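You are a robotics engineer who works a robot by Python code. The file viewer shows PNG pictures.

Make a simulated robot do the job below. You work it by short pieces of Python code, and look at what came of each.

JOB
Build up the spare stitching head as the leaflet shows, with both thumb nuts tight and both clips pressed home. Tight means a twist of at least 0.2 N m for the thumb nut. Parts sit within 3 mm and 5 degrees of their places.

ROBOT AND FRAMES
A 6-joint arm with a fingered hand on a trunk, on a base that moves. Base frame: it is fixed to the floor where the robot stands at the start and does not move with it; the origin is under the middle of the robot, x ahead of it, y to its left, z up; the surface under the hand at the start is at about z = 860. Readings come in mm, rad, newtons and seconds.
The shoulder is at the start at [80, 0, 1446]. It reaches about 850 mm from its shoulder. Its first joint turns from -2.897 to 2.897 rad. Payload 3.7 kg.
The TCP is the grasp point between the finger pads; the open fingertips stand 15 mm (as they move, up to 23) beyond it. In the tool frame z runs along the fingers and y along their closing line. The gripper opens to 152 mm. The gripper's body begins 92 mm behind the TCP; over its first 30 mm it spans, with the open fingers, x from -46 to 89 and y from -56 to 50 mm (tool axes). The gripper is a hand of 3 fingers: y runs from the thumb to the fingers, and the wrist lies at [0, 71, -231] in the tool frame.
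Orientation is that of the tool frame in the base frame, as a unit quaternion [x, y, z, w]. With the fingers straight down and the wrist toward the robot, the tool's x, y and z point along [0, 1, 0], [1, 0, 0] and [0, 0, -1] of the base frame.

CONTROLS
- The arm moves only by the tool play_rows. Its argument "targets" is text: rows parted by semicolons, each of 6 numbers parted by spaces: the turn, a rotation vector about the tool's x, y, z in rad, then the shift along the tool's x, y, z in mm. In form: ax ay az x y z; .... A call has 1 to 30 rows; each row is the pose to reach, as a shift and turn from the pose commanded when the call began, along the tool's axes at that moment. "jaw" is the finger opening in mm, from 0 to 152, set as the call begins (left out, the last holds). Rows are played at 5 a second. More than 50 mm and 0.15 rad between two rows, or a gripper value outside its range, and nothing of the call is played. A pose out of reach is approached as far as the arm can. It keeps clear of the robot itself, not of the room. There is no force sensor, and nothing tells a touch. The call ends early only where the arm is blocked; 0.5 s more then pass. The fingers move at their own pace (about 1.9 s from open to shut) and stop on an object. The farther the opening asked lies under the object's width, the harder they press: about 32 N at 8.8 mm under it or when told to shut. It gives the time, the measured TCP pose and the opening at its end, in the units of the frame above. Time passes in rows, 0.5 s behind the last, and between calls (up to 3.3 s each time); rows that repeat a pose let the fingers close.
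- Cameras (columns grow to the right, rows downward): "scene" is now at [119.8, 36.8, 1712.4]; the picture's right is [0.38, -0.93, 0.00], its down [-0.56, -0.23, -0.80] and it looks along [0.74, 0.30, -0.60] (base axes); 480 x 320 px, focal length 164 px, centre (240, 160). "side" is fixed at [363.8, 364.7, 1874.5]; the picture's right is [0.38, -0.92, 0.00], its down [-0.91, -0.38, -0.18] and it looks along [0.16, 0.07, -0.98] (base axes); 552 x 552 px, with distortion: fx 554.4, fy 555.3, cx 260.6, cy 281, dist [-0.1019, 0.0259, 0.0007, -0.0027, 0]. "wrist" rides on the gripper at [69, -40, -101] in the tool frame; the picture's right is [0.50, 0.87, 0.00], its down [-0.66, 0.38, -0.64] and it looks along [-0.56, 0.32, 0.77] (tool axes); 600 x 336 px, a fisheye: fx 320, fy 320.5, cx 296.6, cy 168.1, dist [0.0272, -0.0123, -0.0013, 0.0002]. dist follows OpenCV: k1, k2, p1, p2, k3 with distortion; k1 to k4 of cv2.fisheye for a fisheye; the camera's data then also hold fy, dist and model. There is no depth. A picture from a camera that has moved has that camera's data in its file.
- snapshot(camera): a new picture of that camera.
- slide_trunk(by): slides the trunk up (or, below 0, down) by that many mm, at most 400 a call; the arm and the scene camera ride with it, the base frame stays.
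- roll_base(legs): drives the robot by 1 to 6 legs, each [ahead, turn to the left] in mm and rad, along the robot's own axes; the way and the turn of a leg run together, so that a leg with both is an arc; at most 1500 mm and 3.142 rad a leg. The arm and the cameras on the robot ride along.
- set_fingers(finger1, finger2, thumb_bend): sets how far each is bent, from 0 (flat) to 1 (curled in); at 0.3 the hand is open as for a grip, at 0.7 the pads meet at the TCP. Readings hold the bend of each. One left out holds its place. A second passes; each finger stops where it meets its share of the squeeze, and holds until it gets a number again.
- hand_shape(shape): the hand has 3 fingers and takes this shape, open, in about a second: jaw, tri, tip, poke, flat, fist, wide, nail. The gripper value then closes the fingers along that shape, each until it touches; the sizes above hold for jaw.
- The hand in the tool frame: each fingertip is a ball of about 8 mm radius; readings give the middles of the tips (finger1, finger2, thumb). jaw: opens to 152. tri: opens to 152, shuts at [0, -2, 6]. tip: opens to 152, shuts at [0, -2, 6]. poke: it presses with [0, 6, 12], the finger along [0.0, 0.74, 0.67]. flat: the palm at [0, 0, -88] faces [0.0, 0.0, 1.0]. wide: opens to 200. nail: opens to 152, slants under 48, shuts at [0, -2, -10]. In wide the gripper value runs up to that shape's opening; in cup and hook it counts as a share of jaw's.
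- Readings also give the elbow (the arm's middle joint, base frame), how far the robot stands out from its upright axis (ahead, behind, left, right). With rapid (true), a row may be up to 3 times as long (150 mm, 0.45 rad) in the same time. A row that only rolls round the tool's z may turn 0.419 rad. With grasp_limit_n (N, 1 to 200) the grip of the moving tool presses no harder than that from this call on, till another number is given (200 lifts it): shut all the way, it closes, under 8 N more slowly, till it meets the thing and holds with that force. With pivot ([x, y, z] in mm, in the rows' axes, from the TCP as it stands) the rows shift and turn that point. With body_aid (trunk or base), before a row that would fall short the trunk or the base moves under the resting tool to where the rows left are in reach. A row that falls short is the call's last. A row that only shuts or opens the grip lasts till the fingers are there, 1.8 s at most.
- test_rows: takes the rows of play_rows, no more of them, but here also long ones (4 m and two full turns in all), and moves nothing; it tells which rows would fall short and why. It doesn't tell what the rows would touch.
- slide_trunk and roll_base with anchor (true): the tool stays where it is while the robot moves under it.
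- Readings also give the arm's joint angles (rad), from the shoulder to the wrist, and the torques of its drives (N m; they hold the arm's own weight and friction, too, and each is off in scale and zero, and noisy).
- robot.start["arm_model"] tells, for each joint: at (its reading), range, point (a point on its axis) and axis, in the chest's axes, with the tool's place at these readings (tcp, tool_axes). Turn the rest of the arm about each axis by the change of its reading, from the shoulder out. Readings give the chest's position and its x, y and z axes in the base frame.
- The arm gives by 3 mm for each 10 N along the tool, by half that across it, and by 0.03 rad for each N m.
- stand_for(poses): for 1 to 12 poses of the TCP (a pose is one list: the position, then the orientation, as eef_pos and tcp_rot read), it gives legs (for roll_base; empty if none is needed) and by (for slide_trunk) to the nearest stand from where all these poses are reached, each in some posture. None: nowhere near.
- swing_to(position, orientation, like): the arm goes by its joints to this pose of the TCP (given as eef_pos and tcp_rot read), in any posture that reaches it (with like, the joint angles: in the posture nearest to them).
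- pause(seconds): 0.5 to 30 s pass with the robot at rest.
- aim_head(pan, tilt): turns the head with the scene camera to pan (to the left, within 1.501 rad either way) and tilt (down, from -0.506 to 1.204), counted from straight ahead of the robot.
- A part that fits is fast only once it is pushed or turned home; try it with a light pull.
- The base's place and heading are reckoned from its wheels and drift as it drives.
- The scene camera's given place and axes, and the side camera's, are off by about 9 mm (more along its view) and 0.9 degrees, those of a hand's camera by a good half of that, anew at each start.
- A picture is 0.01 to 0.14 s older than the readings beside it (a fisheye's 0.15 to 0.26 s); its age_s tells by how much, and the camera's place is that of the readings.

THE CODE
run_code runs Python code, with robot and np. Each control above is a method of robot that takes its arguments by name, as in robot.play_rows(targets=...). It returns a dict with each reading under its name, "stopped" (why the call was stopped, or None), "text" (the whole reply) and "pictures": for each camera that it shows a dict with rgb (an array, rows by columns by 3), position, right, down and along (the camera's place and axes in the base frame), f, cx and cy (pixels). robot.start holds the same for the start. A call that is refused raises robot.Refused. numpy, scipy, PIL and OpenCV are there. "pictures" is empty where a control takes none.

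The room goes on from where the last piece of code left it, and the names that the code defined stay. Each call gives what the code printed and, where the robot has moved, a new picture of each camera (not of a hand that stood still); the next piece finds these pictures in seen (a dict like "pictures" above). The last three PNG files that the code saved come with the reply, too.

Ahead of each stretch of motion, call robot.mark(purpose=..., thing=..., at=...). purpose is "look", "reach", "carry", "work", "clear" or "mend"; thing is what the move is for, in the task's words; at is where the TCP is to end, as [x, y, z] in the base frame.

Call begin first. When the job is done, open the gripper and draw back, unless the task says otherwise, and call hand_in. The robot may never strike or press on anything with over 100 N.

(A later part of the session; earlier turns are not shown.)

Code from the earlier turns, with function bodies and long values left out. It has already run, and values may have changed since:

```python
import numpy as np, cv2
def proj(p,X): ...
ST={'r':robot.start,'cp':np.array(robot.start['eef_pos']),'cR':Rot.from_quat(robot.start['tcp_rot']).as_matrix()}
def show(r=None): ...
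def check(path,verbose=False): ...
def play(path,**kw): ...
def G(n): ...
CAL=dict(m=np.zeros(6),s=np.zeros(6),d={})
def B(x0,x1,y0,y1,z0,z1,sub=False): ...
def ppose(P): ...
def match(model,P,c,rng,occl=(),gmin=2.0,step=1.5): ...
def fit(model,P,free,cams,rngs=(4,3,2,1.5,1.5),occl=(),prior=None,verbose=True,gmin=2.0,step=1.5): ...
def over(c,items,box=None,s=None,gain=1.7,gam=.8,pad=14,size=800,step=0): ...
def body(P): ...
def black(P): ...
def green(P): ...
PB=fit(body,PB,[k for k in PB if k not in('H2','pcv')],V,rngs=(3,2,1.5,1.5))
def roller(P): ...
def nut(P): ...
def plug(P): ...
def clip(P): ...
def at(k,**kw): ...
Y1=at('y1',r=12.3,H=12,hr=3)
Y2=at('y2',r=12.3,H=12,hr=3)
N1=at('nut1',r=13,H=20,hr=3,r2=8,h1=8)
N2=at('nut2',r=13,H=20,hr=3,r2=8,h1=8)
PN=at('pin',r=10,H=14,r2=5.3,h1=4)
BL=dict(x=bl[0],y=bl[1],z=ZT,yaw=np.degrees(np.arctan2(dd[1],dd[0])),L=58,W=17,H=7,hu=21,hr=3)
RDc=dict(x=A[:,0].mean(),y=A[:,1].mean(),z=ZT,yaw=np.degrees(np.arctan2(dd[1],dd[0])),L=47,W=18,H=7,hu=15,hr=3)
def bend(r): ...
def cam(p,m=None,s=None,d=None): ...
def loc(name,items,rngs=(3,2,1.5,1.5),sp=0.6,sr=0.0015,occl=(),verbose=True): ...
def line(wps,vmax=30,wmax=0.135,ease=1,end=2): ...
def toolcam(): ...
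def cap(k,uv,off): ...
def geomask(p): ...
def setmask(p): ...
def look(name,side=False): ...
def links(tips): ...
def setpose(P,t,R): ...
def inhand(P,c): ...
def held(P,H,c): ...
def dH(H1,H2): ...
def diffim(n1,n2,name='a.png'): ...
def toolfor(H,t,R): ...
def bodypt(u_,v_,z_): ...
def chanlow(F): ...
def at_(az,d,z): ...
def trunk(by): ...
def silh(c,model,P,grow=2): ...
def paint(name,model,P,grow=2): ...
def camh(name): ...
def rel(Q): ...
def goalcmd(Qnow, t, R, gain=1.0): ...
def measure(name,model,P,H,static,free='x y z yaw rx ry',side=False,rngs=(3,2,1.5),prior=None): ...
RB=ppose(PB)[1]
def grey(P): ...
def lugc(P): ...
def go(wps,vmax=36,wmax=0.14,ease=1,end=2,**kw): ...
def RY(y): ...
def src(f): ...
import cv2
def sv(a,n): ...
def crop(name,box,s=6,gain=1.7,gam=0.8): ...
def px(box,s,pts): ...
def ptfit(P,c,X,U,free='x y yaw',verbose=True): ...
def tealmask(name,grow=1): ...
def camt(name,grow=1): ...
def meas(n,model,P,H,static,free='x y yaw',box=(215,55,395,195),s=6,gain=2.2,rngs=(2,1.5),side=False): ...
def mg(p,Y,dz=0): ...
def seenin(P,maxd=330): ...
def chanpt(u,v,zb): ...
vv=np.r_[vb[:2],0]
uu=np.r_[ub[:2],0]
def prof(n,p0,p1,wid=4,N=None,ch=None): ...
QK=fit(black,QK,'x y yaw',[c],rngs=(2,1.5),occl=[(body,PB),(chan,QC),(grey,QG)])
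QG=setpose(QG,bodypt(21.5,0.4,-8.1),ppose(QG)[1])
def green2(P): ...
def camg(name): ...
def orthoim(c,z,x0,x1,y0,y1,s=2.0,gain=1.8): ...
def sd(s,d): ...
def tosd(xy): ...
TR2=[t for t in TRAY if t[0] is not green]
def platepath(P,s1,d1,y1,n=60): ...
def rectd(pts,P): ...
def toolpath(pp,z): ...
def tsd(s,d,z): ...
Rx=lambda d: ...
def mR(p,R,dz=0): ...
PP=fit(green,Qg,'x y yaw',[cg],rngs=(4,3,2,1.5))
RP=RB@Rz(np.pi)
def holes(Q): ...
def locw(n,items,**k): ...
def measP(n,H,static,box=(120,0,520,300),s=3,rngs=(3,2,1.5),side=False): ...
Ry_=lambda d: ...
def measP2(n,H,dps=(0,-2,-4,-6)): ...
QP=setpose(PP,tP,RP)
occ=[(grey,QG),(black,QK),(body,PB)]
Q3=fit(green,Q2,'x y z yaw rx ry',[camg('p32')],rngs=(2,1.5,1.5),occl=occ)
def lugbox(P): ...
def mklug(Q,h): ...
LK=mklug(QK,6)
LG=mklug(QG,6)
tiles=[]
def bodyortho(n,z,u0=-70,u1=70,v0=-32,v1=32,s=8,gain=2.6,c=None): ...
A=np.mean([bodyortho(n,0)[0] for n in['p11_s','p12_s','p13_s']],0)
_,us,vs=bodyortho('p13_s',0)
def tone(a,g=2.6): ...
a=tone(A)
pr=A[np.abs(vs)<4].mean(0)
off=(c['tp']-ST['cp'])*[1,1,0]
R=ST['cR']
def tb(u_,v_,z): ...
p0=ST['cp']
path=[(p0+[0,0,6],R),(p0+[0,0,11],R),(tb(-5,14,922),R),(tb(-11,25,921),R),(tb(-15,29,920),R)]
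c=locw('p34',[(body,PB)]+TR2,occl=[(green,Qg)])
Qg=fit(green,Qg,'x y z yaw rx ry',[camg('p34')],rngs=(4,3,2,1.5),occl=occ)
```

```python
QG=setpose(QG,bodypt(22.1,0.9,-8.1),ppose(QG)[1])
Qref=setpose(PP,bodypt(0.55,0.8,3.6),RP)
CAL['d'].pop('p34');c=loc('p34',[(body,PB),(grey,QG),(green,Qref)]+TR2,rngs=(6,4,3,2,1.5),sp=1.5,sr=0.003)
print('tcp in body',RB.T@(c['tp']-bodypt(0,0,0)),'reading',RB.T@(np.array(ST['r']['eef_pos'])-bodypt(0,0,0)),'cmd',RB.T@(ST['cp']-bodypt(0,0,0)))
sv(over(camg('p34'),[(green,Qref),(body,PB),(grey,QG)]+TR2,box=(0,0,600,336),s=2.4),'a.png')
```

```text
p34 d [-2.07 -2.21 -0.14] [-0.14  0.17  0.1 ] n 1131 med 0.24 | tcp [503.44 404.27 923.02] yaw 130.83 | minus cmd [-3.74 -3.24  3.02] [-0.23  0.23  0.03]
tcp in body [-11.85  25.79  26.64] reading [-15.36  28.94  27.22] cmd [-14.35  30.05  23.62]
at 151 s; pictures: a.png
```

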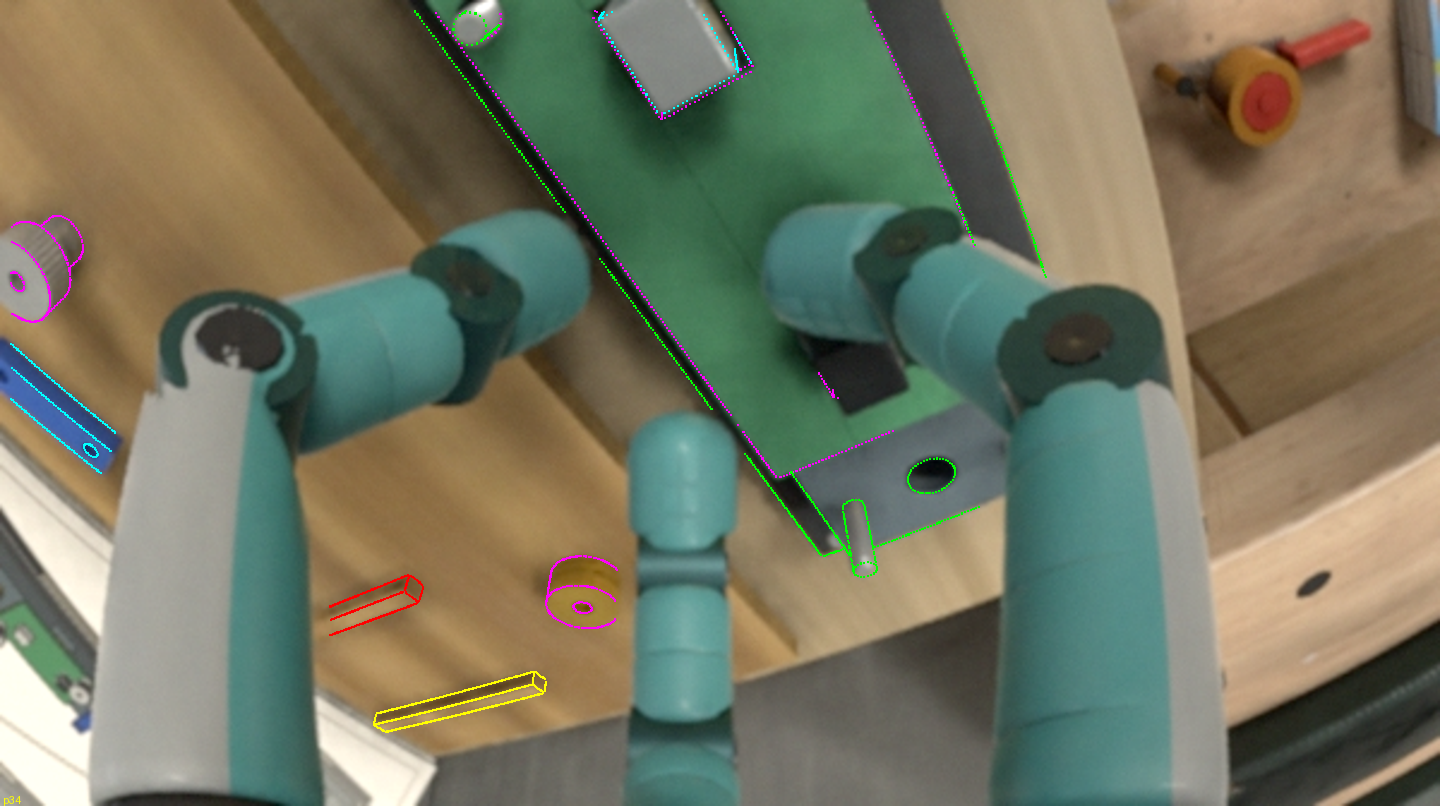

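```python
look('p35');print(G('p34')['age_s'],G('p35')['age_s'],G('p34')['position'],G('p35')['position'],seen['wrist']['position'])
print(np.abs(G('p34')['rgb'].astype(float)-G('p35')['rgb']).mean(),np.abs(seen['wrist']['rgb'].astype(float)-G('p35')['rgb']).mean())
c=loc('p35',[(body,PB),(grey,QG),(green,Qref)]+TR2,rngs=(8,6,4,3,2,1.5),sp=1.5,sr=0.003)
print('tcp in body',RB.T@(c['tp']-bodypt(0,0,0)));print(ST['r']['text'])
look('p35x',True);sv(np.concatenate([tone(bodyortho(n,0,-130,150,-60,140,4)[0],2.0) for n in['p13_s','p35x_s']],0),'a.png')
```

```text
0.197 0.197 [ 479.2  331.1 1024. ] [ 479.2  331.1 1024. ] [ 479.2  331.1 1024. ]
3.1629828042328043 3.128052248677249
p35 d [-2.07 -2.21 -0.15] [-0.13  0.17  0.1 ] n 1129 med 0.25 | tcp [503.44 404.27 923.01] yaw 130.82 | minus cmd [-3.74 -3.23  3.01] [-0.22  0.23  0.02]
tcp in body [-11.85  25.79  26.63]
time_s: 150.9
eef_pos: [505.9, 408.3, 923.6]
tcp_rot: [-0.348, 0.937, -0.002, -0.001]
finger_gap: 34.9
shape: jaw
bend: [0.61, 0.61, 0.61]
fingertips: [[21.9, 12.4, 5.8], [-22.4, 12.5, 6.1], [0.3, -26.6, 6.1]]
joint angles: [-0.031, 0.099, 0.0, 1.655, -0.703, -1.677, -1.735]
joint torques: [-1.05, 7.89, -0.99, 5.25, -0.4, 0.2, -0.04]
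elbow: [248.5, 304.2, 1142.0]
joints allow a turn about the tool's z of: [0.524, -1.222]
trunk travel left (down, up): [-839.0, 1.0]
robot x, y, heading: [130.6, 211.7, 0.621]
stands out: [480.0, 268.0, 304.0, 304.0]
chest position: [131.2, 212.9, 1476.4]
chest axes: [[0.8123, 0.5833, -0.0005], [-0.5833, 0.8123, 0.0], [0.0004, 0.0003, 1.0]]
head pan, tilt: [0.389, 0.649]
at 151 s; pictures: a.png
```

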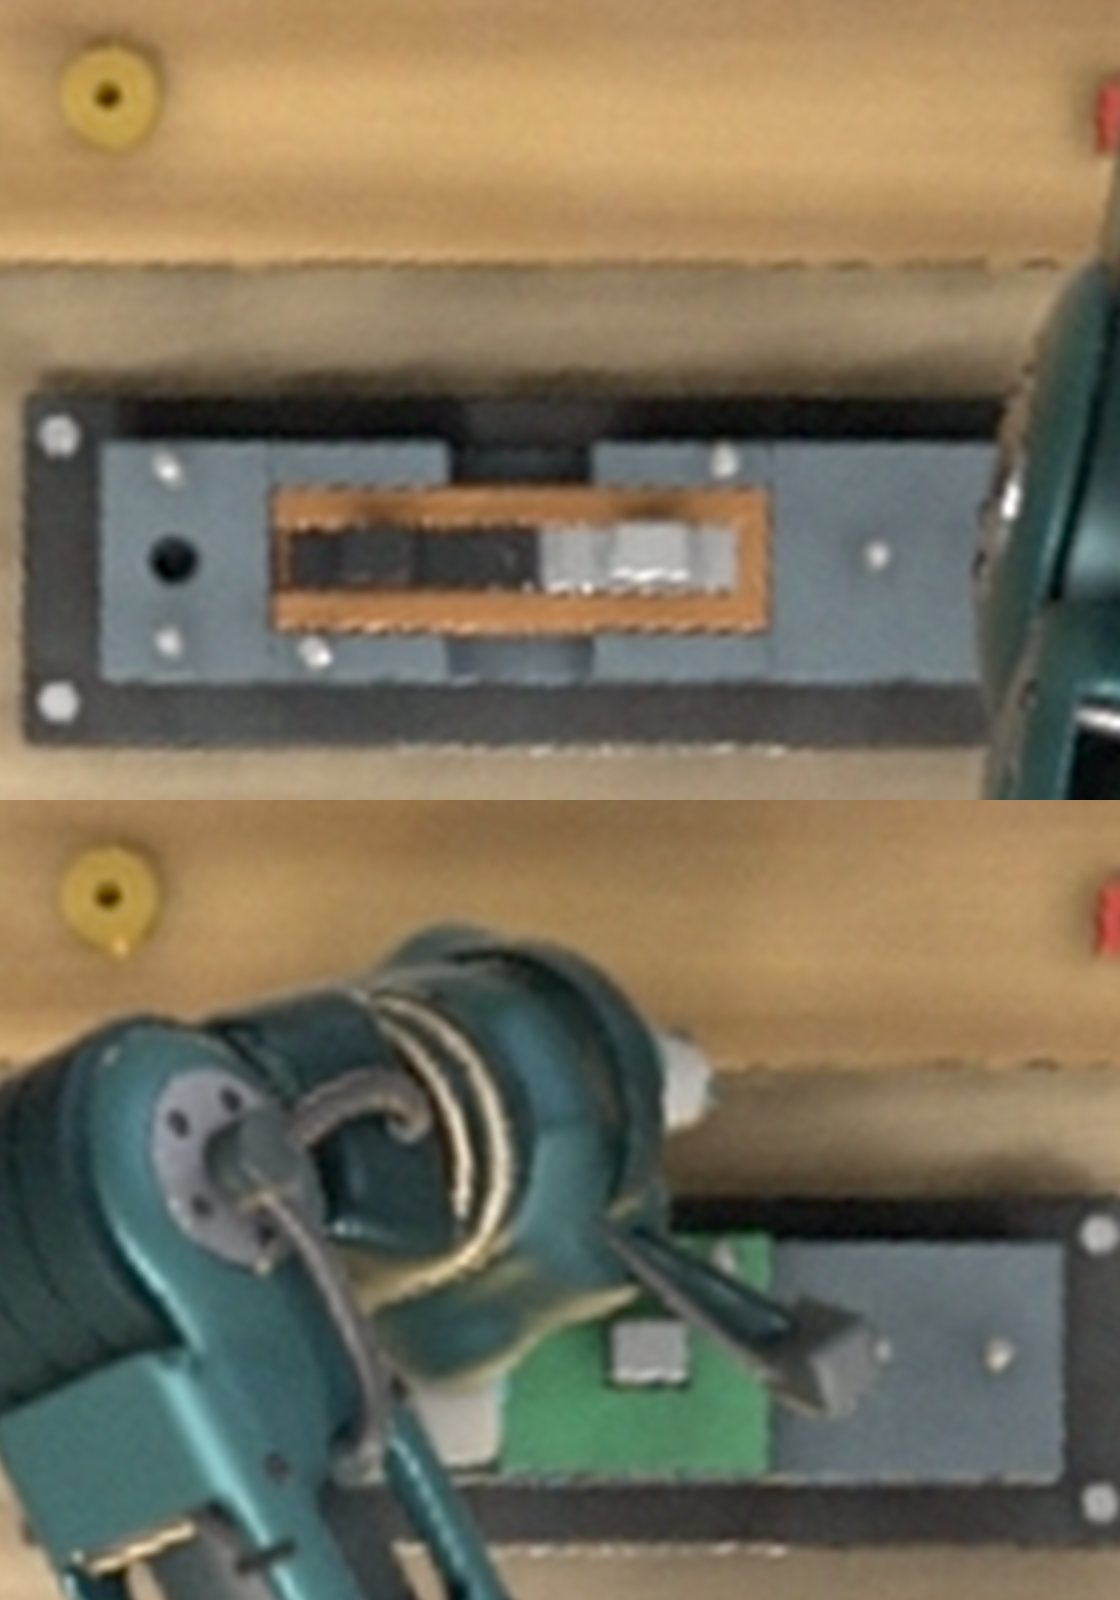

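```python
import inspect
look('p36',True)
print('QP',QP);print('QK',QK);print('QG',QG);print('PB',PB)
c=locw('p36',[(body,PB),(grey,QG)]+TR2,occl=[(green,QP),(black,QK)])
t,R=ppose(PB);print('tcp body',R.T@(c['tp']-t))
sv(over(cam('p36'),[(green,QP),(black,QK),(grey,QG),(body,PB)],box=(150,20,450,260),s=4),'a.png');sv(crop('p36',(150,20,450,260),4,2.0),'b.png')
print(off, G('p36').get('age_s'))
```

```text
QP {'x': 480.30569156603997, 'y': 387.6241223092728, 'z': 896.3760785204462, 'yaw': 100.51819852516417, 'L': 122.07273937249414, 'W': 57.9872650368717, 'H': 4.513404637177244, 'a0': 28.13799640370163, 'a1': 46.68720295274564, 'b0': -41.28752022665143, 'b1': -20.442236461524853, 'ww': 17.186175936382092, 'hu': 50.86561796336998, 'hu2': 50.359349543282285, 'hv': 23.632123328508335, 'hr': 3.408726522400755, 'rx': 0.0, 'ry': 0.0}
QK {'x': 475.09661273244245, 'y': 415.3154259918648, 'z': 888.2760785204462, 'yaw': 101.37174393131946, 'L': 62.710989563579645, 'W': 15.679539530423567, 'h1': 4.477307071252845, 'h2': 7.542420858739677, 'h3': 22.787183270606672, 't': 14.5, 'a': 1.2263074019836195, 'b': 16.883592690223097, 'lw': 13.515619331279716, 'pu': 6.864399515265729, 'pr': 3.0382877743618275, 'rx': 0.0, 'ry': 0.0}
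QG {'x': 485.171364694965, 'y': 366.3479708578562, 'z': 888.2760785204462, 'yaw': -79.70951935521886, 'L': 64.04914472558403, 'W': 16.08431607387923, 'h1': 3.40319463463068, 'h2': 7.074284679542362, 'h3': 22.964971815493282, 't': 14.993022919515791, 'a': 1.362476781647743, 'b': 18.85359051792572, 'lw': 13.564699468803388, 'pu': 6.746993866285425, 'pr': 1.39095340901289, 'ph': 6.858651473553253, 'rx': 0.0, 'ry': 0.0}
PB {'x': 480.2521805544922, 'y': 387.91233097802024, 'z': 896.3760785204462, 'yaw': -79.48180147483583, 'W': 58.213873249317864, 'pw': 35.955173034755475, 'pl': 125.43505049793856, 'D': 13.384199116454544, 'H': 22.163425884629827, 'H2': 10, 'u0': -104.68211582941014, 'u1': 134.7925508164369, 'c0': -18.642664544849094, 'c1': 18.984283190929027, 'e': 22.39844635040489, 'e2': 15.631075033638504, 'hu': -87.06210832708928, 'hr': 5.9478831356251955, 'pv': 20.98498296465688, 'pr': 2.7434365815877633, 'ph': 19.819541003708615, 's1u': -50.61747213307204, 's2u': 50.69798237965291, 'sv': 23.875100068221112, 'sr': 2.5190985211924906, 'sh': 16.106737470295013, 'r1u': 87.50324610807374, 'r2u': 117.64332870020975, 'rr': 2.6839408121337867, 'rh': 18.734641315927092, 'pcu': 30.178485546058944, 'pcv': 0, 'pcr': 2.3, 'pch': 3.8}
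p36 d [-2.02 -2.26  0.05] [-0.15  0.23  0.11] n 981 med 0.21 | tcp [503.49 404.22 923.21] yaw 130.84 | minus cmd [-3.69 -3.28  3.21] [-0.24  0.29  0.04]
tcp body [-11.79  25.82  26.84]
[-1.15  0.45  0.  ] 0.197
at 151 s; pictures: a.png, b.png
```

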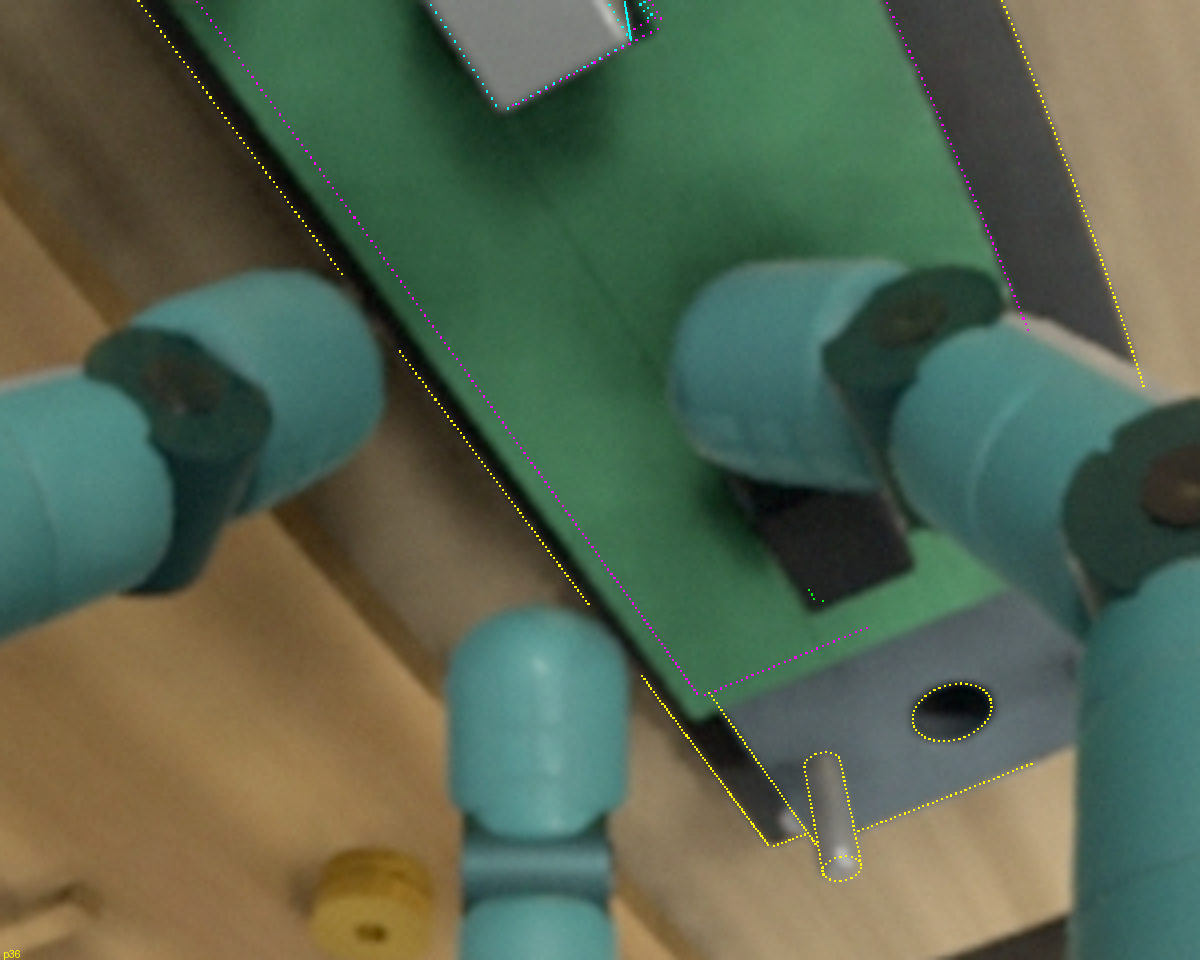

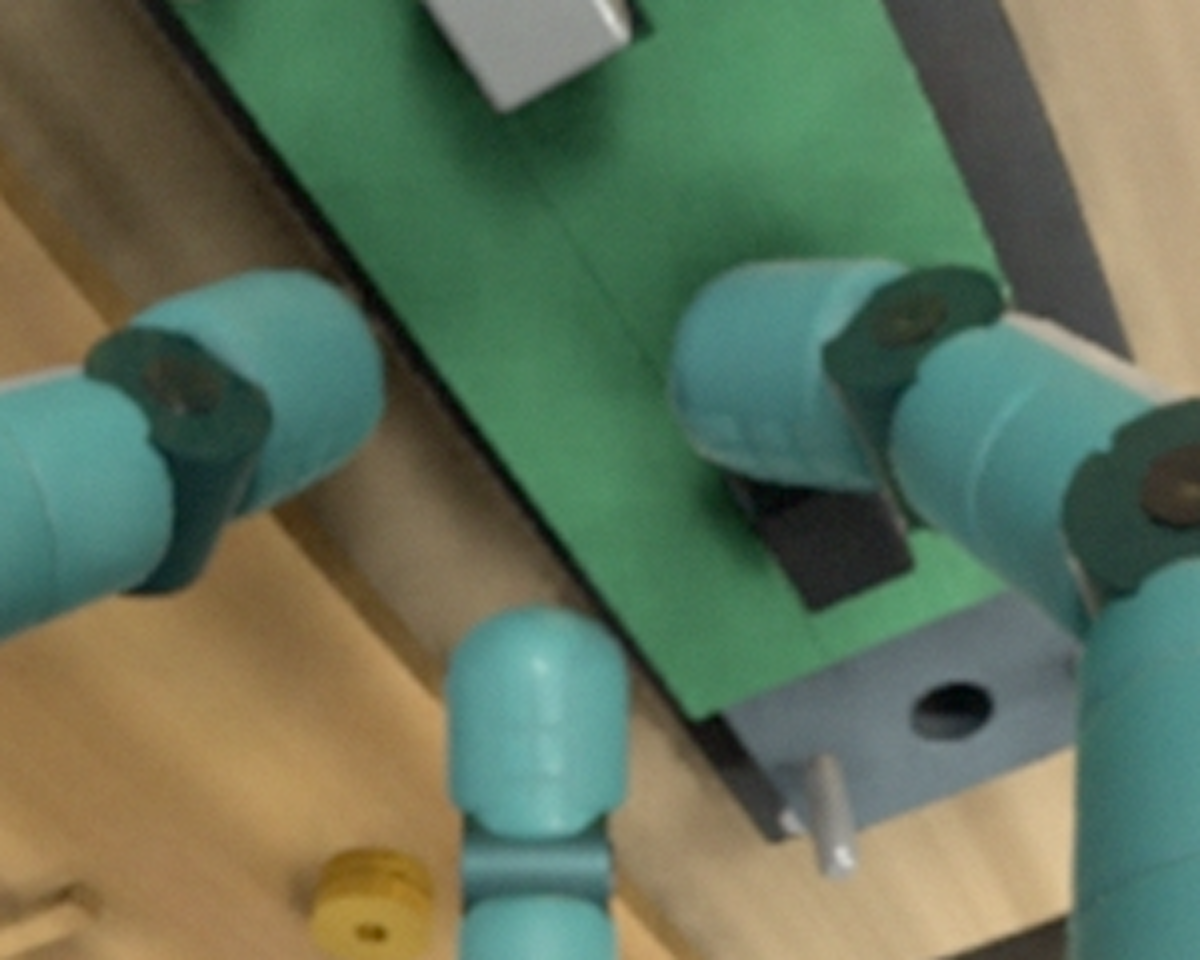

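```python
p=ST['cp']-uu*8.2
robot.mark(purpose='mend',thing='black slider',at=[float(x) for x in p])
p0=ST['cp'].copy();R=ST['cR']
path=[(p0-uu*s,R) for s in (2.5,5.0,6.8,7.7,8.2)]
r=play(path);show()
look('p37',True)
c=locw('p37',[(body,PB),(grey,QG)]+TR2,occl=[(green,QP),(black,QK)])
t,Rb=ppose(PB);print('tcp body',Rb.T@(c['tp']-t))
sv(over(cam('p37'),[(green,QP),(black,QK),(grey,QG),(body,PB)],box=(150,20,450,260),s=4),'a.png');sv(crop('p37',(150,20,450,260),4,2.0),'b.png')
```

```text
t 152.1 stopped None p [503.4 415.  923.3] yaw 130.8 tilt 0.3 err [-2.28 -0.57  3.3 ] [-0.25  0.03 -0.05] gap 35.0 bend [0.61, 0.61, 0.61] tips [[21.9, 12.4, 5.8], [-22.4, 12.5, 6.1], [0.3, -26.6, 6.1]] q [-0.054, 0.11, 0.0, 1.639, -0.705, -1.688, -1.714] chest [130.8, 212.5, 1476.4]
p37 d [ 1.01 -0.82  0.34] [0.05 0.15 0.24] n 875 med 0.22 | tcp [504.49 414.07 923.08] yaw 130.92 | minus cmd [-1.19 -1.5   3.08] [-0.19  0.26  0.12]
tcp body [-21.29  28.61  26.7 ]
at 152 s; pictures: scene, wrist, side, a.png, b.png
```

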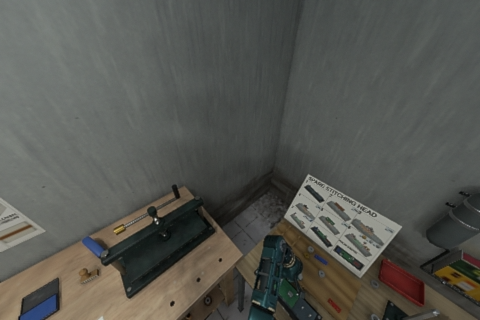

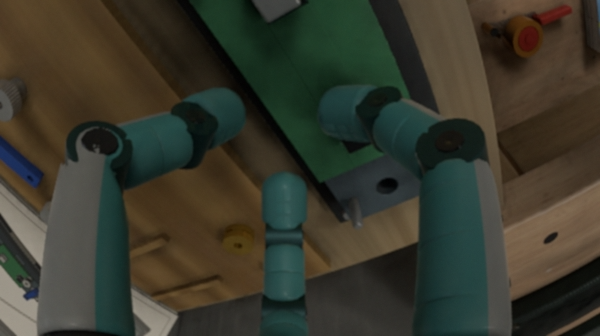

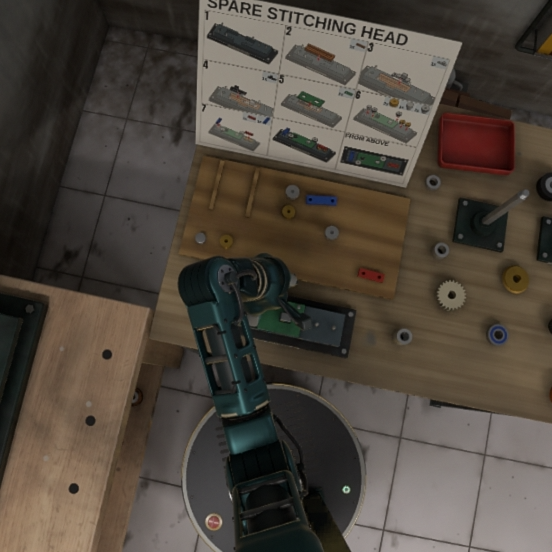

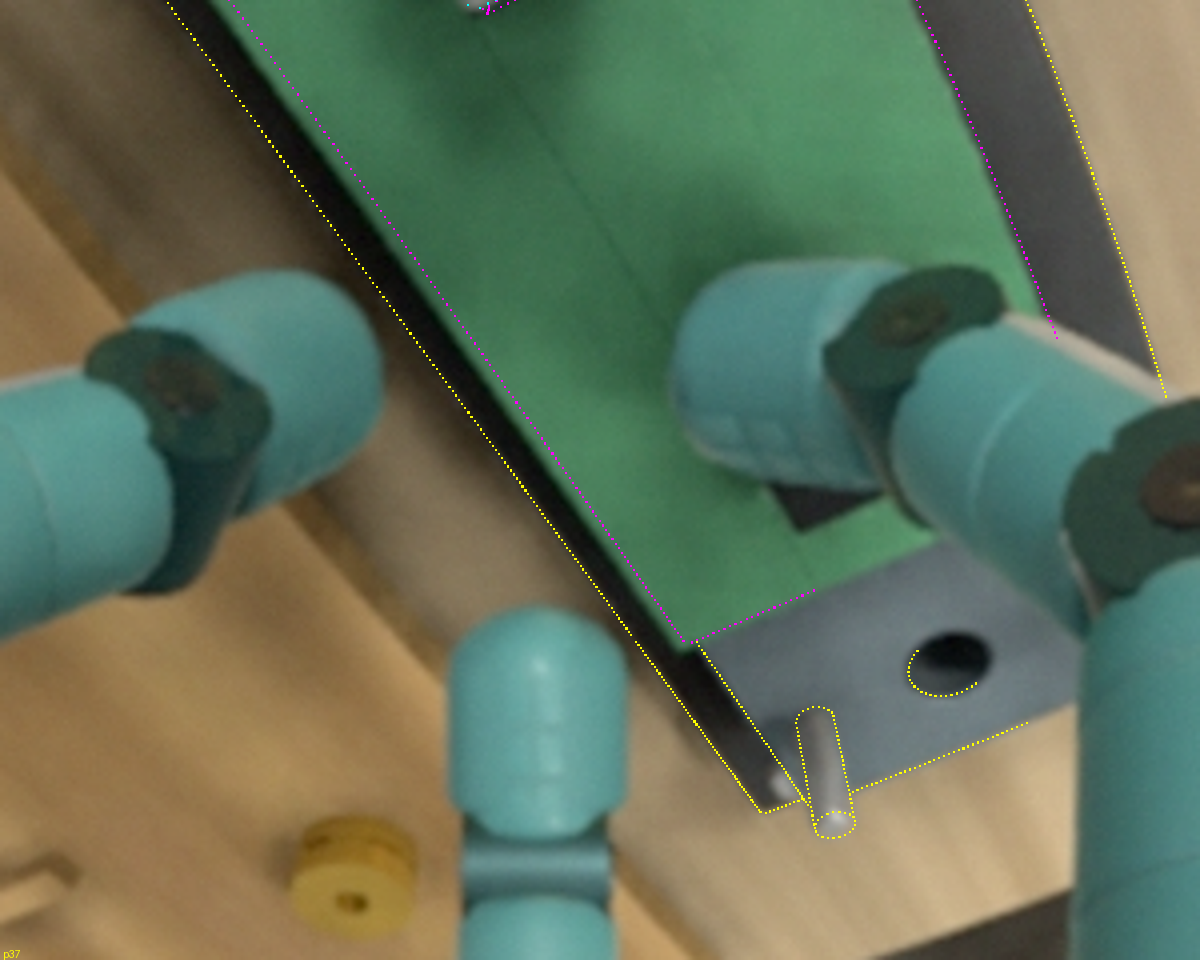

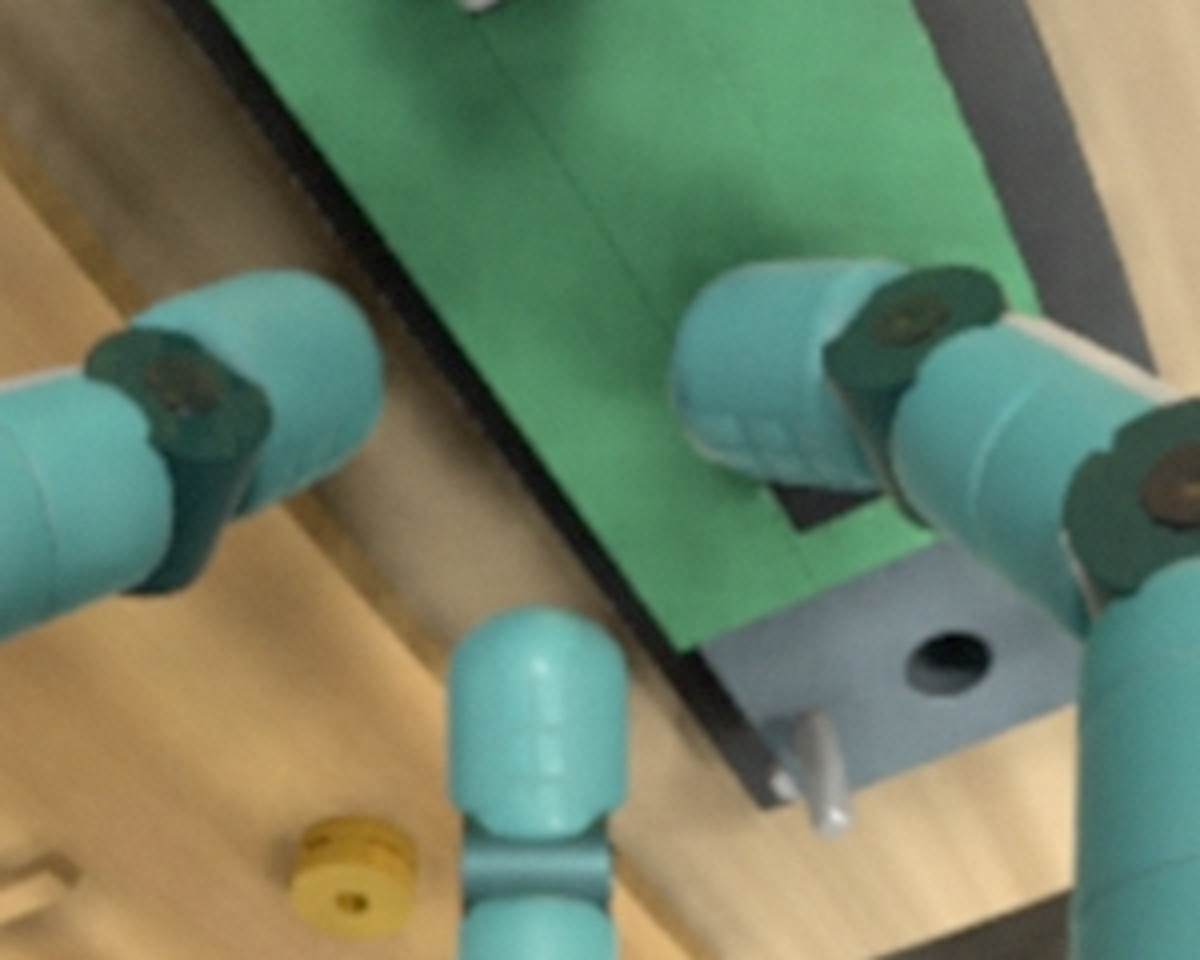

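```python
for n in ('p36','p37'):
    c=camg(n)
    Q=fit(green,dict(QP),'x y z yaw rx ry',[c],rngs=(6,4,3,2,1.5),occl=[(grey,QG),(black,QK),(body,PB)])
    print(n,rel(Q));holes(Q)
    Q2=fit(green,dict(QP),'z rx ry',[c],rngs=(6,4,3,2,1.5),occl=[(grey,QG),(black,QK),(body,PB)])
    print(n,'xy fixed',rel(Q2));holes(Q2)
sv(over(cam('p37'),[(green,Q),(black,QK),(grey,QG),(body,PB)],box=(150,0,450,240),s=4),'a.png');sv(crop('p37',(170,0,400,130),6,2.0),'b.png')
```

```text
green x=481.30(0.04) y=386.84(0.10) z=900.32(0.23) yaw=100.48(0.08) rx=-1.72(0.68) ry=-0.45(0.17) | [('p36', 164, 0.1)]
p36 (array([1.25, 0.83, 3.94]), array([  0.7 ,  -2.7 , 179.94]))
st1 hole minus stud [0.98 1.11 3.63]
st2 hole minus stud [0.93 0.55 4.26]
tilt [ 0.44 -1.72]
green z=901.61(0.13) rx=-18.28(0.49) ry=-1.06(0.29) | [('p36', 143, 0.13)]
p36 xy fixed (array([0.29, 0.  , 5.23]), array([  1.66, -28.59, 177.71]))
st1 hole minus stud [-0.02  1.29 -1.25]
st2 hole minus stud [ 0.02 -1.29 11.73]
tilt [  1.04 -18.28]
green x=481.35(0.05) y=386.62(0.10) z=898.26(0.37) yaw=100.68(0.09) rx=0.35(1.24) ry=-0.27(0.22) | [('p37', 129, 0.07)]
p37 (array([1.47, 0.84, 1.88]), array([  -0.42,   -0.54, -179.84]))
st1 hole minus stud [1.29 0.94 2.26]
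st2 hole minus stud [1.07 0.73 1.5 ]
tilt [0.27 0.35]
green z=899.43(0.15) rx=-16.77(0.64) ry=0.27(0.33) | [('p37', 110, 0.09)]
p37 xy fixed (array([0.29, 0.  , 3.06]), array([ -0.43, -26.24, 178.08]))
st1 hole minus stud [ 0.06  1.28 -4.  ]
st2 hole minus stud [-0.06 -1.28 10.11]
tilt [ -0.27 -16.77]
at 152 s; pictures: a.png, b.png
```

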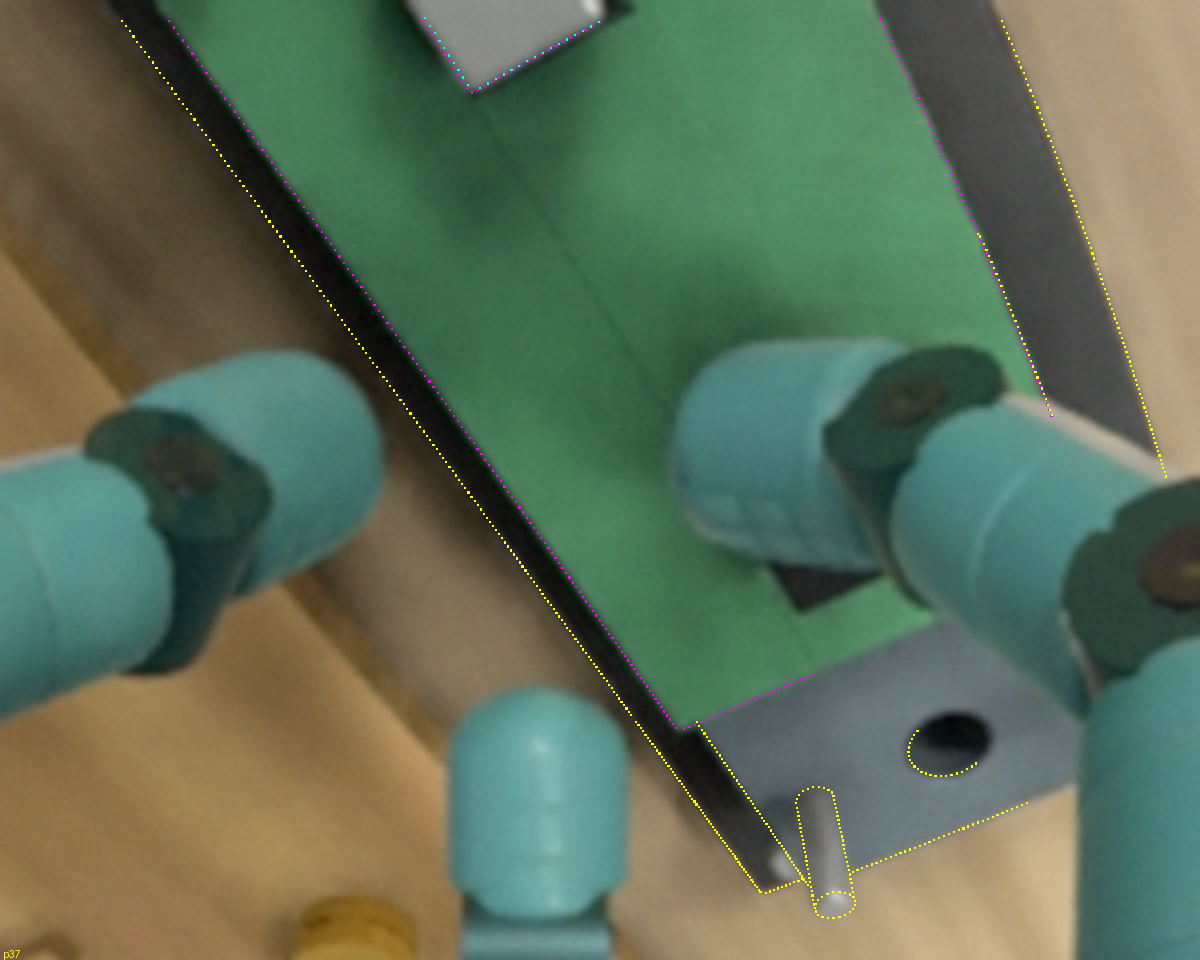

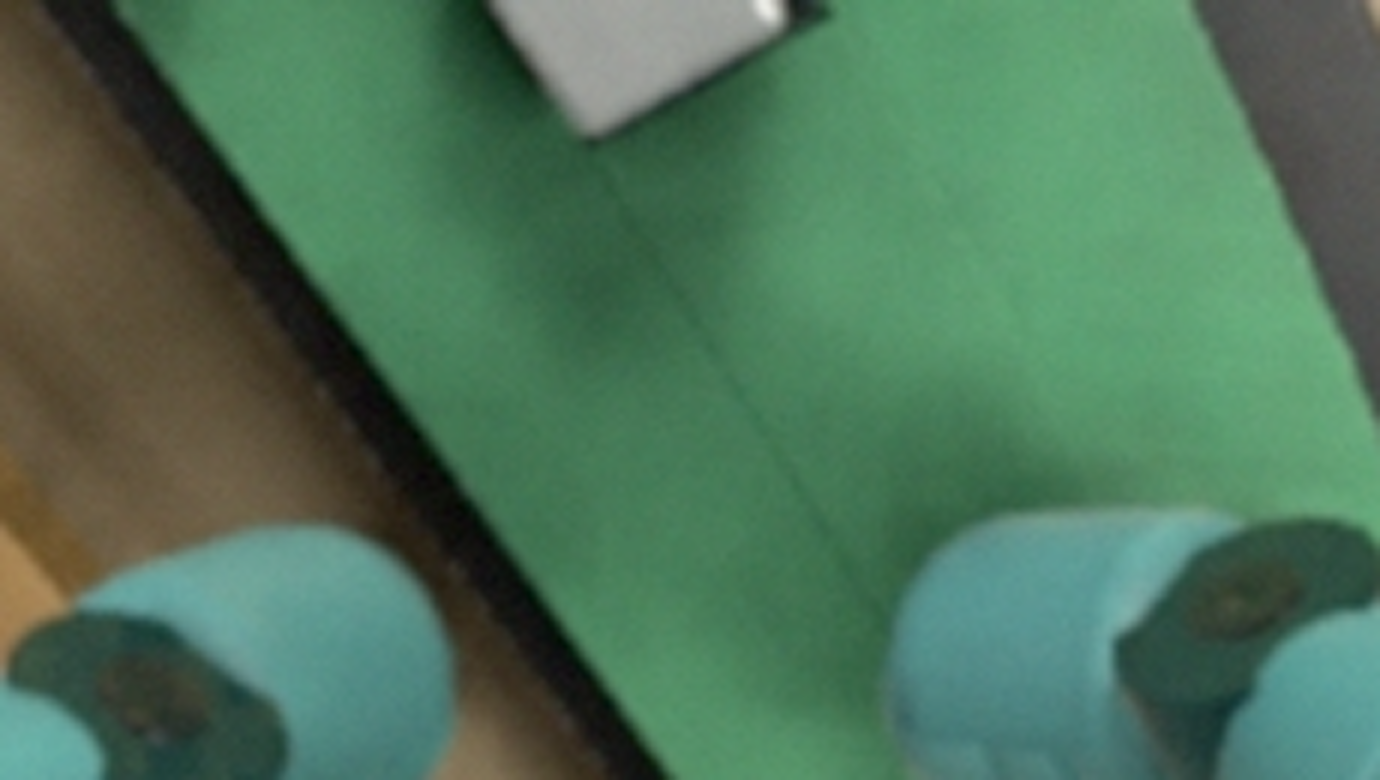

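```python
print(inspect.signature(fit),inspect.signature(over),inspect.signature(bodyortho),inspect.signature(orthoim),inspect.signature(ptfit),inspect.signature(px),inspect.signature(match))
print(Y1,Y2,N1,N2,PN,BL,RDc,sep='\n')
p=ST['cp']+[0,0,42]+uu*12+vv*3
robot.mark(purpose='clear',thing='black slider',at=[float(x) for x in p])
r=go([(ST['cp']+[0,0,16]+uu*1,ST['cR']),(p,ST['cR'])],vmax=25,jaw=46)
look('p38',True)
c=locw('p38',[(body,PB),(grey,QG)]+TR2,occl=[(green,QP),(black,QK)])
t,Rb=ppose(PB);print('tcp body',Rb.T@(c['tp']-t))
c=camg('p38')
Q=fit(green,dict(QP),'x y z yaw rx ry',[c],rngs=(4,3,2,1.5),occl=[(grey,QG),(black,QK),(body,PB)]);print(rel(Q));holes(Q)
sv(over(c,[(green,Q),(black,QK),(grey,QG),(body,PB)],box=(150,0,450,240),s=4),'a.png');sv(crop('p38',(150,0,450,240),4,2.0),'b.png')
```

```text
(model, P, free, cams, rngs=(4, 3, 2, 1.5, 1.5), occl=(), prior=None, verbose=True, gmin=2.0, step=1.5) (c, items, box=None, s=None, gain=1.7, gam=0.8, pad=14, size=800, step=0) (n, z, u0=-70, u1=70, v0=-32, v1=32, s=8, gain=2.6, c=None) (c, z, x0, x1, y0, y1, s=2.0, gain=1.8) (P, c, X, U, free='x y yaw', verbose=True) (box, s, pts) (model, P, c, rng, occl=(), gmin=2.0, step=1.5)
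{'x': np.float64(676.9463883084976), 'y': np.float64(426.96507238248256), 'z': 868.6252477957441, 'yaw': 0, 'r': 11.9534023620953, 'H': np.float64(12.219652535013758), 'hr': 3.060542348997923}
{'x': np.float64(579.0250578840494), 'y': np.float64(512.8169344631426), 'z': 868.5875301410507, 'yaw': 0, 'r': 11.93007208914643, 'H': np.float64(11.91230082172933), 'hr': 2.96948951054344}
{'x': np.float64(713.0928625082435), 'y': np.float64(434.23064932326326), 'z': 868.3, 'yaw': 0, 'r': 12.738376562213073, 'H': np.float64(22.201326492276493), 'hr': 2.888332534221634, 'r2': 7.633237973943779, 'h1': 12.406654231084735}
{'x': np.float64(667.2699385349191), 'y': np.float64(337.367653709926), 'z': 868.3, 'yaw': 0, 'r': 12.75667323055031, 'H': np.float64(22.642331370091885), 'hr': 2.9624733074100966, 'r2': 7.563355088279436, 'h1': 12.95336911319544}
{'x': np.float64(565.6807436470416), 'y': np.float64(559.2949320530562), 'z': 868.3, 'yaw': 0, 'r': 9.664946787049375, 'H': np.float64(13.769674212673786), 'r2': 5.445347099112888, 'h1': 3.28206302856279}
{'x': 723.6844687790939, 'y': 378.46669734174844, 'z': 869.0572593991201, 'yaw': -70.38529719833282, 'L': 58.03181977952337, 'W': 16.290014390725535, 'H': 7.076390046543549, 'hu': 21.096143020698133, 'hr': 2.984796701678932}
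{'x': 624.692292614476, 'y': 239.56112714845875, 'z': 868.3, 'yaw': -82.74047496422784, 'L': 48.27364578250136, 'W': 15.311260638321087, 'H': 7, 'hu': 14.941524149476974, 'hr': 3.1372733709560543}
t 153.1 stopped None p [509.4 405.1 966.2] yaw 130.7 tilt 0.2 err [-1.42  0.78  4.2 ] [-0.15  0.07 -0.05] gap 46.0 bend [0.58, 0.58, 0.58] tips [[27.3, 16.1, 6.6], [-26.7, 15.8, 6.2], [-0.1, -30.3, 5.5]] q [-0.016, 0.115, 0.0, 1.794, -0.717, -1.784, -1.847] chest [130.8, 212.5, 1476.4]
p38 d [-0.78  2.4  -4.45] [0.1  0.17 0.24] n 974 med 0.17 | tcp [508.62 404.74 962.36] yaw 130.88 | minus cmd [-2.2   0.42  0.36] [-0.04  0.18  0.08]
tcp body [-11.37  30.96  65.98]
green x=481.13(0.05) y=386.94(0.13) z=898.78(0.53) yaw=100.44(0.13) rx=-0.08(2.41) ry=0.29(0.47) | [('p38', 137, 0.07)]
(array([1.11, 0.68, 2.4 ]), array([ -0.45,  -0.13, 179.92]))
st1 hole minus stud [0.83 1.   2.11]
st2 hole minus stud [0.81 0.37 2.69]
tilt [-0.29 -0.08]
at 153 s; pictures: scene, wrist, side, a.png, b.png
```

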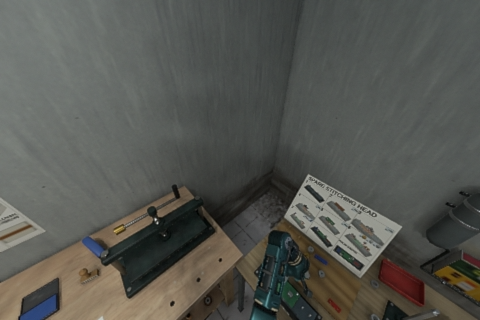

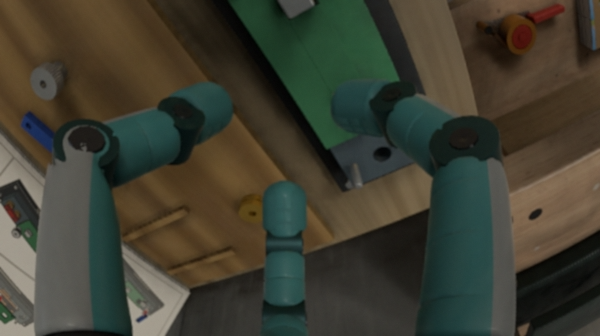

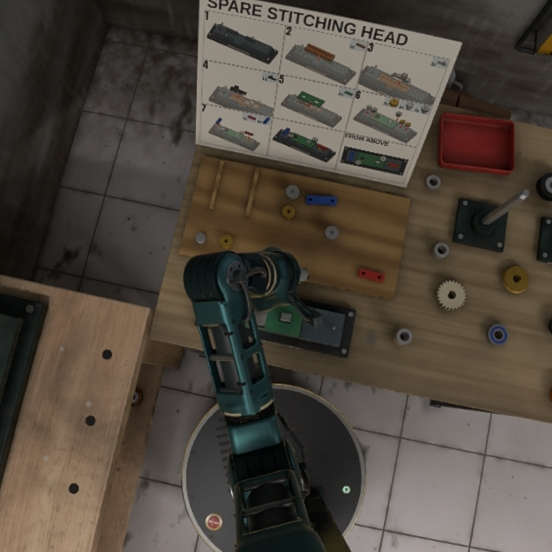

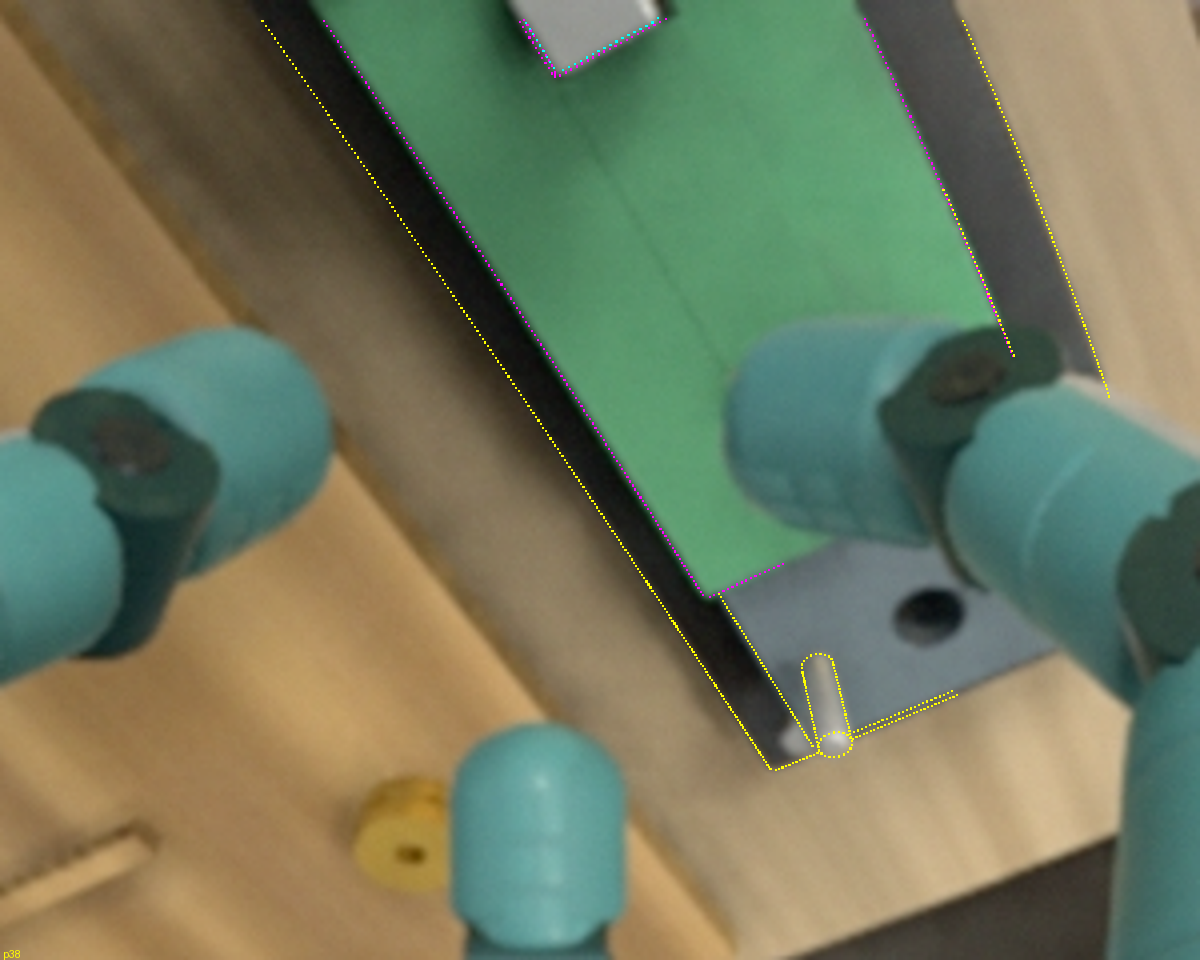

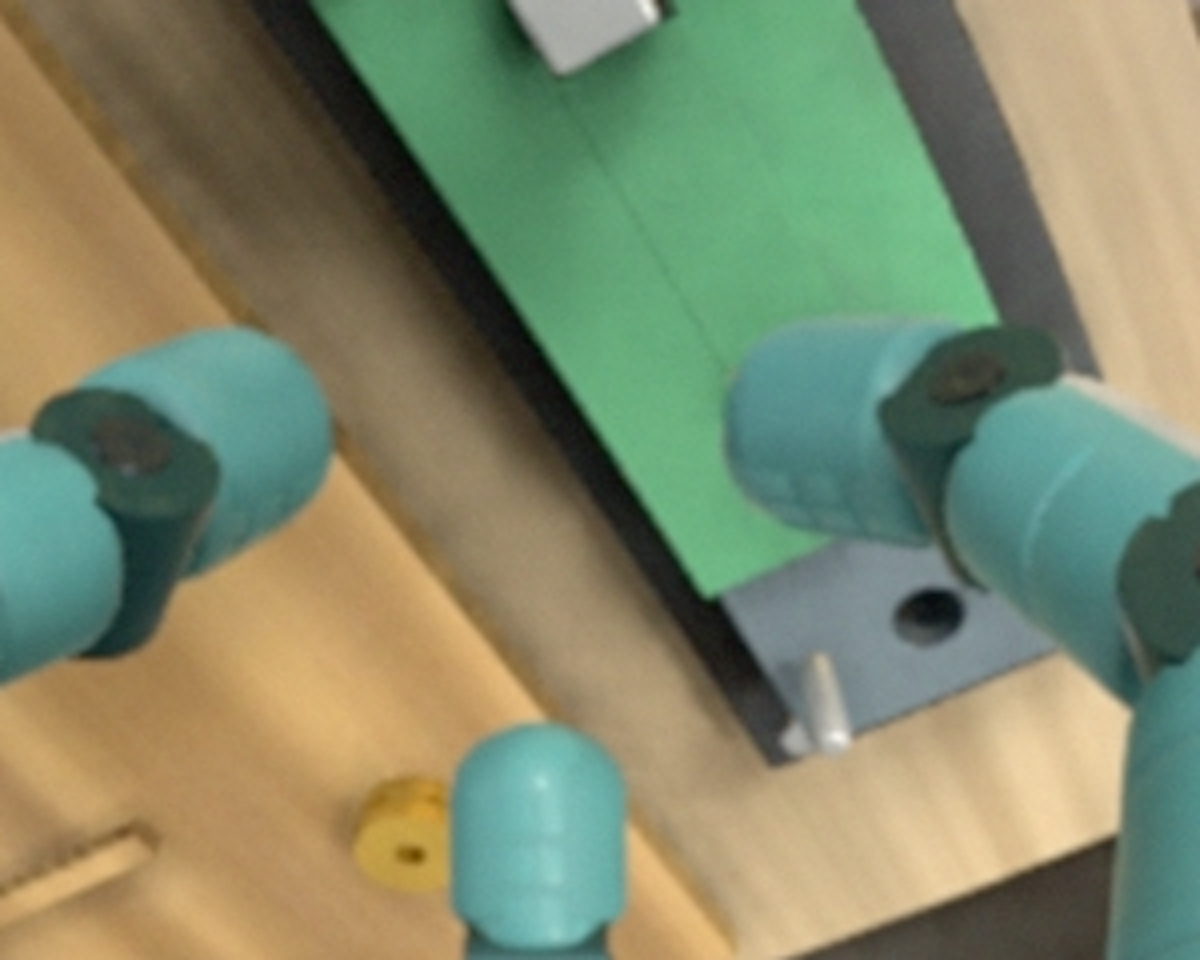

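```python
p=np.r_[bodypt(80,45,0)[:2],958.]
print(mg(p,130.8))
robot.mark(purpose='look',thing='green plate',at=[float(x) for x in p])
r=go([(p,ST['cR'])],vmax=36)
look('p39',True)
c=locw('p39',[(body,PB),(grey,QG)]+TR2,occl=[(green,QP),(black,QK)])
t,Rb=ppose(PB);print('tcp body',Rb.T@(c['tp']-t))
c=camg('p39')
Q=fit(green,dict(QP),'x y z yaw rx ry',[c],rngs=(4,3,2,1.5),occl=[(grey,QG),(black,QK),(body,PB)]);print(rel(Q));holes(Q)
Q=fit(green,Q,'x y z yaw rx ry',[c,camg('p38'),camg('p37')],rngs=(3,2,1.5),occl=[(grey,QG),(black,QK),(body,PB)]);print(rel(Q));holes(Q)
sv(over(c,[(green,Q),(black,QK),(grey,QG),(body,PB)],box=(200,0,500,240),s=4),'a.png');sv(crop('p39',(200,0,500,240),4,2.0),'b.png')
```

```text
0.4
t 154.5 stopped None p [537.6 319.3 960.6] yaw 130.7 tilt 0.2 err [-1.5   1.83  2.6 ] [-0.15  0.07 -0.05] gap 46.0 bend [0.58, 0.58, 0.58] tips [[27.3, 16.1, 6.6], [-26.7, 15.8, 6.2], [-0.1, -30.3, 5.5]] q [0.26, 0.068, 0.0, 1.841, -0.649, -1.618, -2.051] chest [130.8, 212.4, 1476.4]
p39 d [1.18 0.1  0.06] [0.02 0.11 0.03] n 1286 med 0.23 | tcp [537.58 318.37 961.66] yaw 130.76 | minus cmd [-1.52  0.9   3.66] [-0.02  0.23 -0.04]
tcp body [78.84 43.67 65.28]
green x=481.17(0.05) y=387.47(0.22) z=898.12(0.29) yaw=100.29(0.08) rx=-0.21(0.74) ry=0.42(0.21) | [('p39', 173, 0.09)]
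(array([0.61, 0.83, 1.75]), array([ -0.67,  -0.32, 179.77]))
st1 hole minus stud [0.26 1.27 1.29]
st2 hole minus stud [0.36 0.38 2.21]
tilt [-0.42 -0.21]
green x=481.17(0.03) y=387.13(0.09) z=898.55(0.15) yaw=100.41(0.05) rx=0.40(0.47) ry=0.44(0.12) | [('p39', 175, 0.13), ('p38', 136, 0.1), ('p37', 139, 0.11)]
(array([0.94, 0.75, 2.17]), array([ -0.68,   0.63, 179.89]))
st1 hole minus stud [0.65 1.09 1.95]
st2 hole minus stud [0.64 0.42 2.39]
tilt [-0.44  0.4 ]
at 155 s; pictures: scene, wrist, side, a.png, b.png
```

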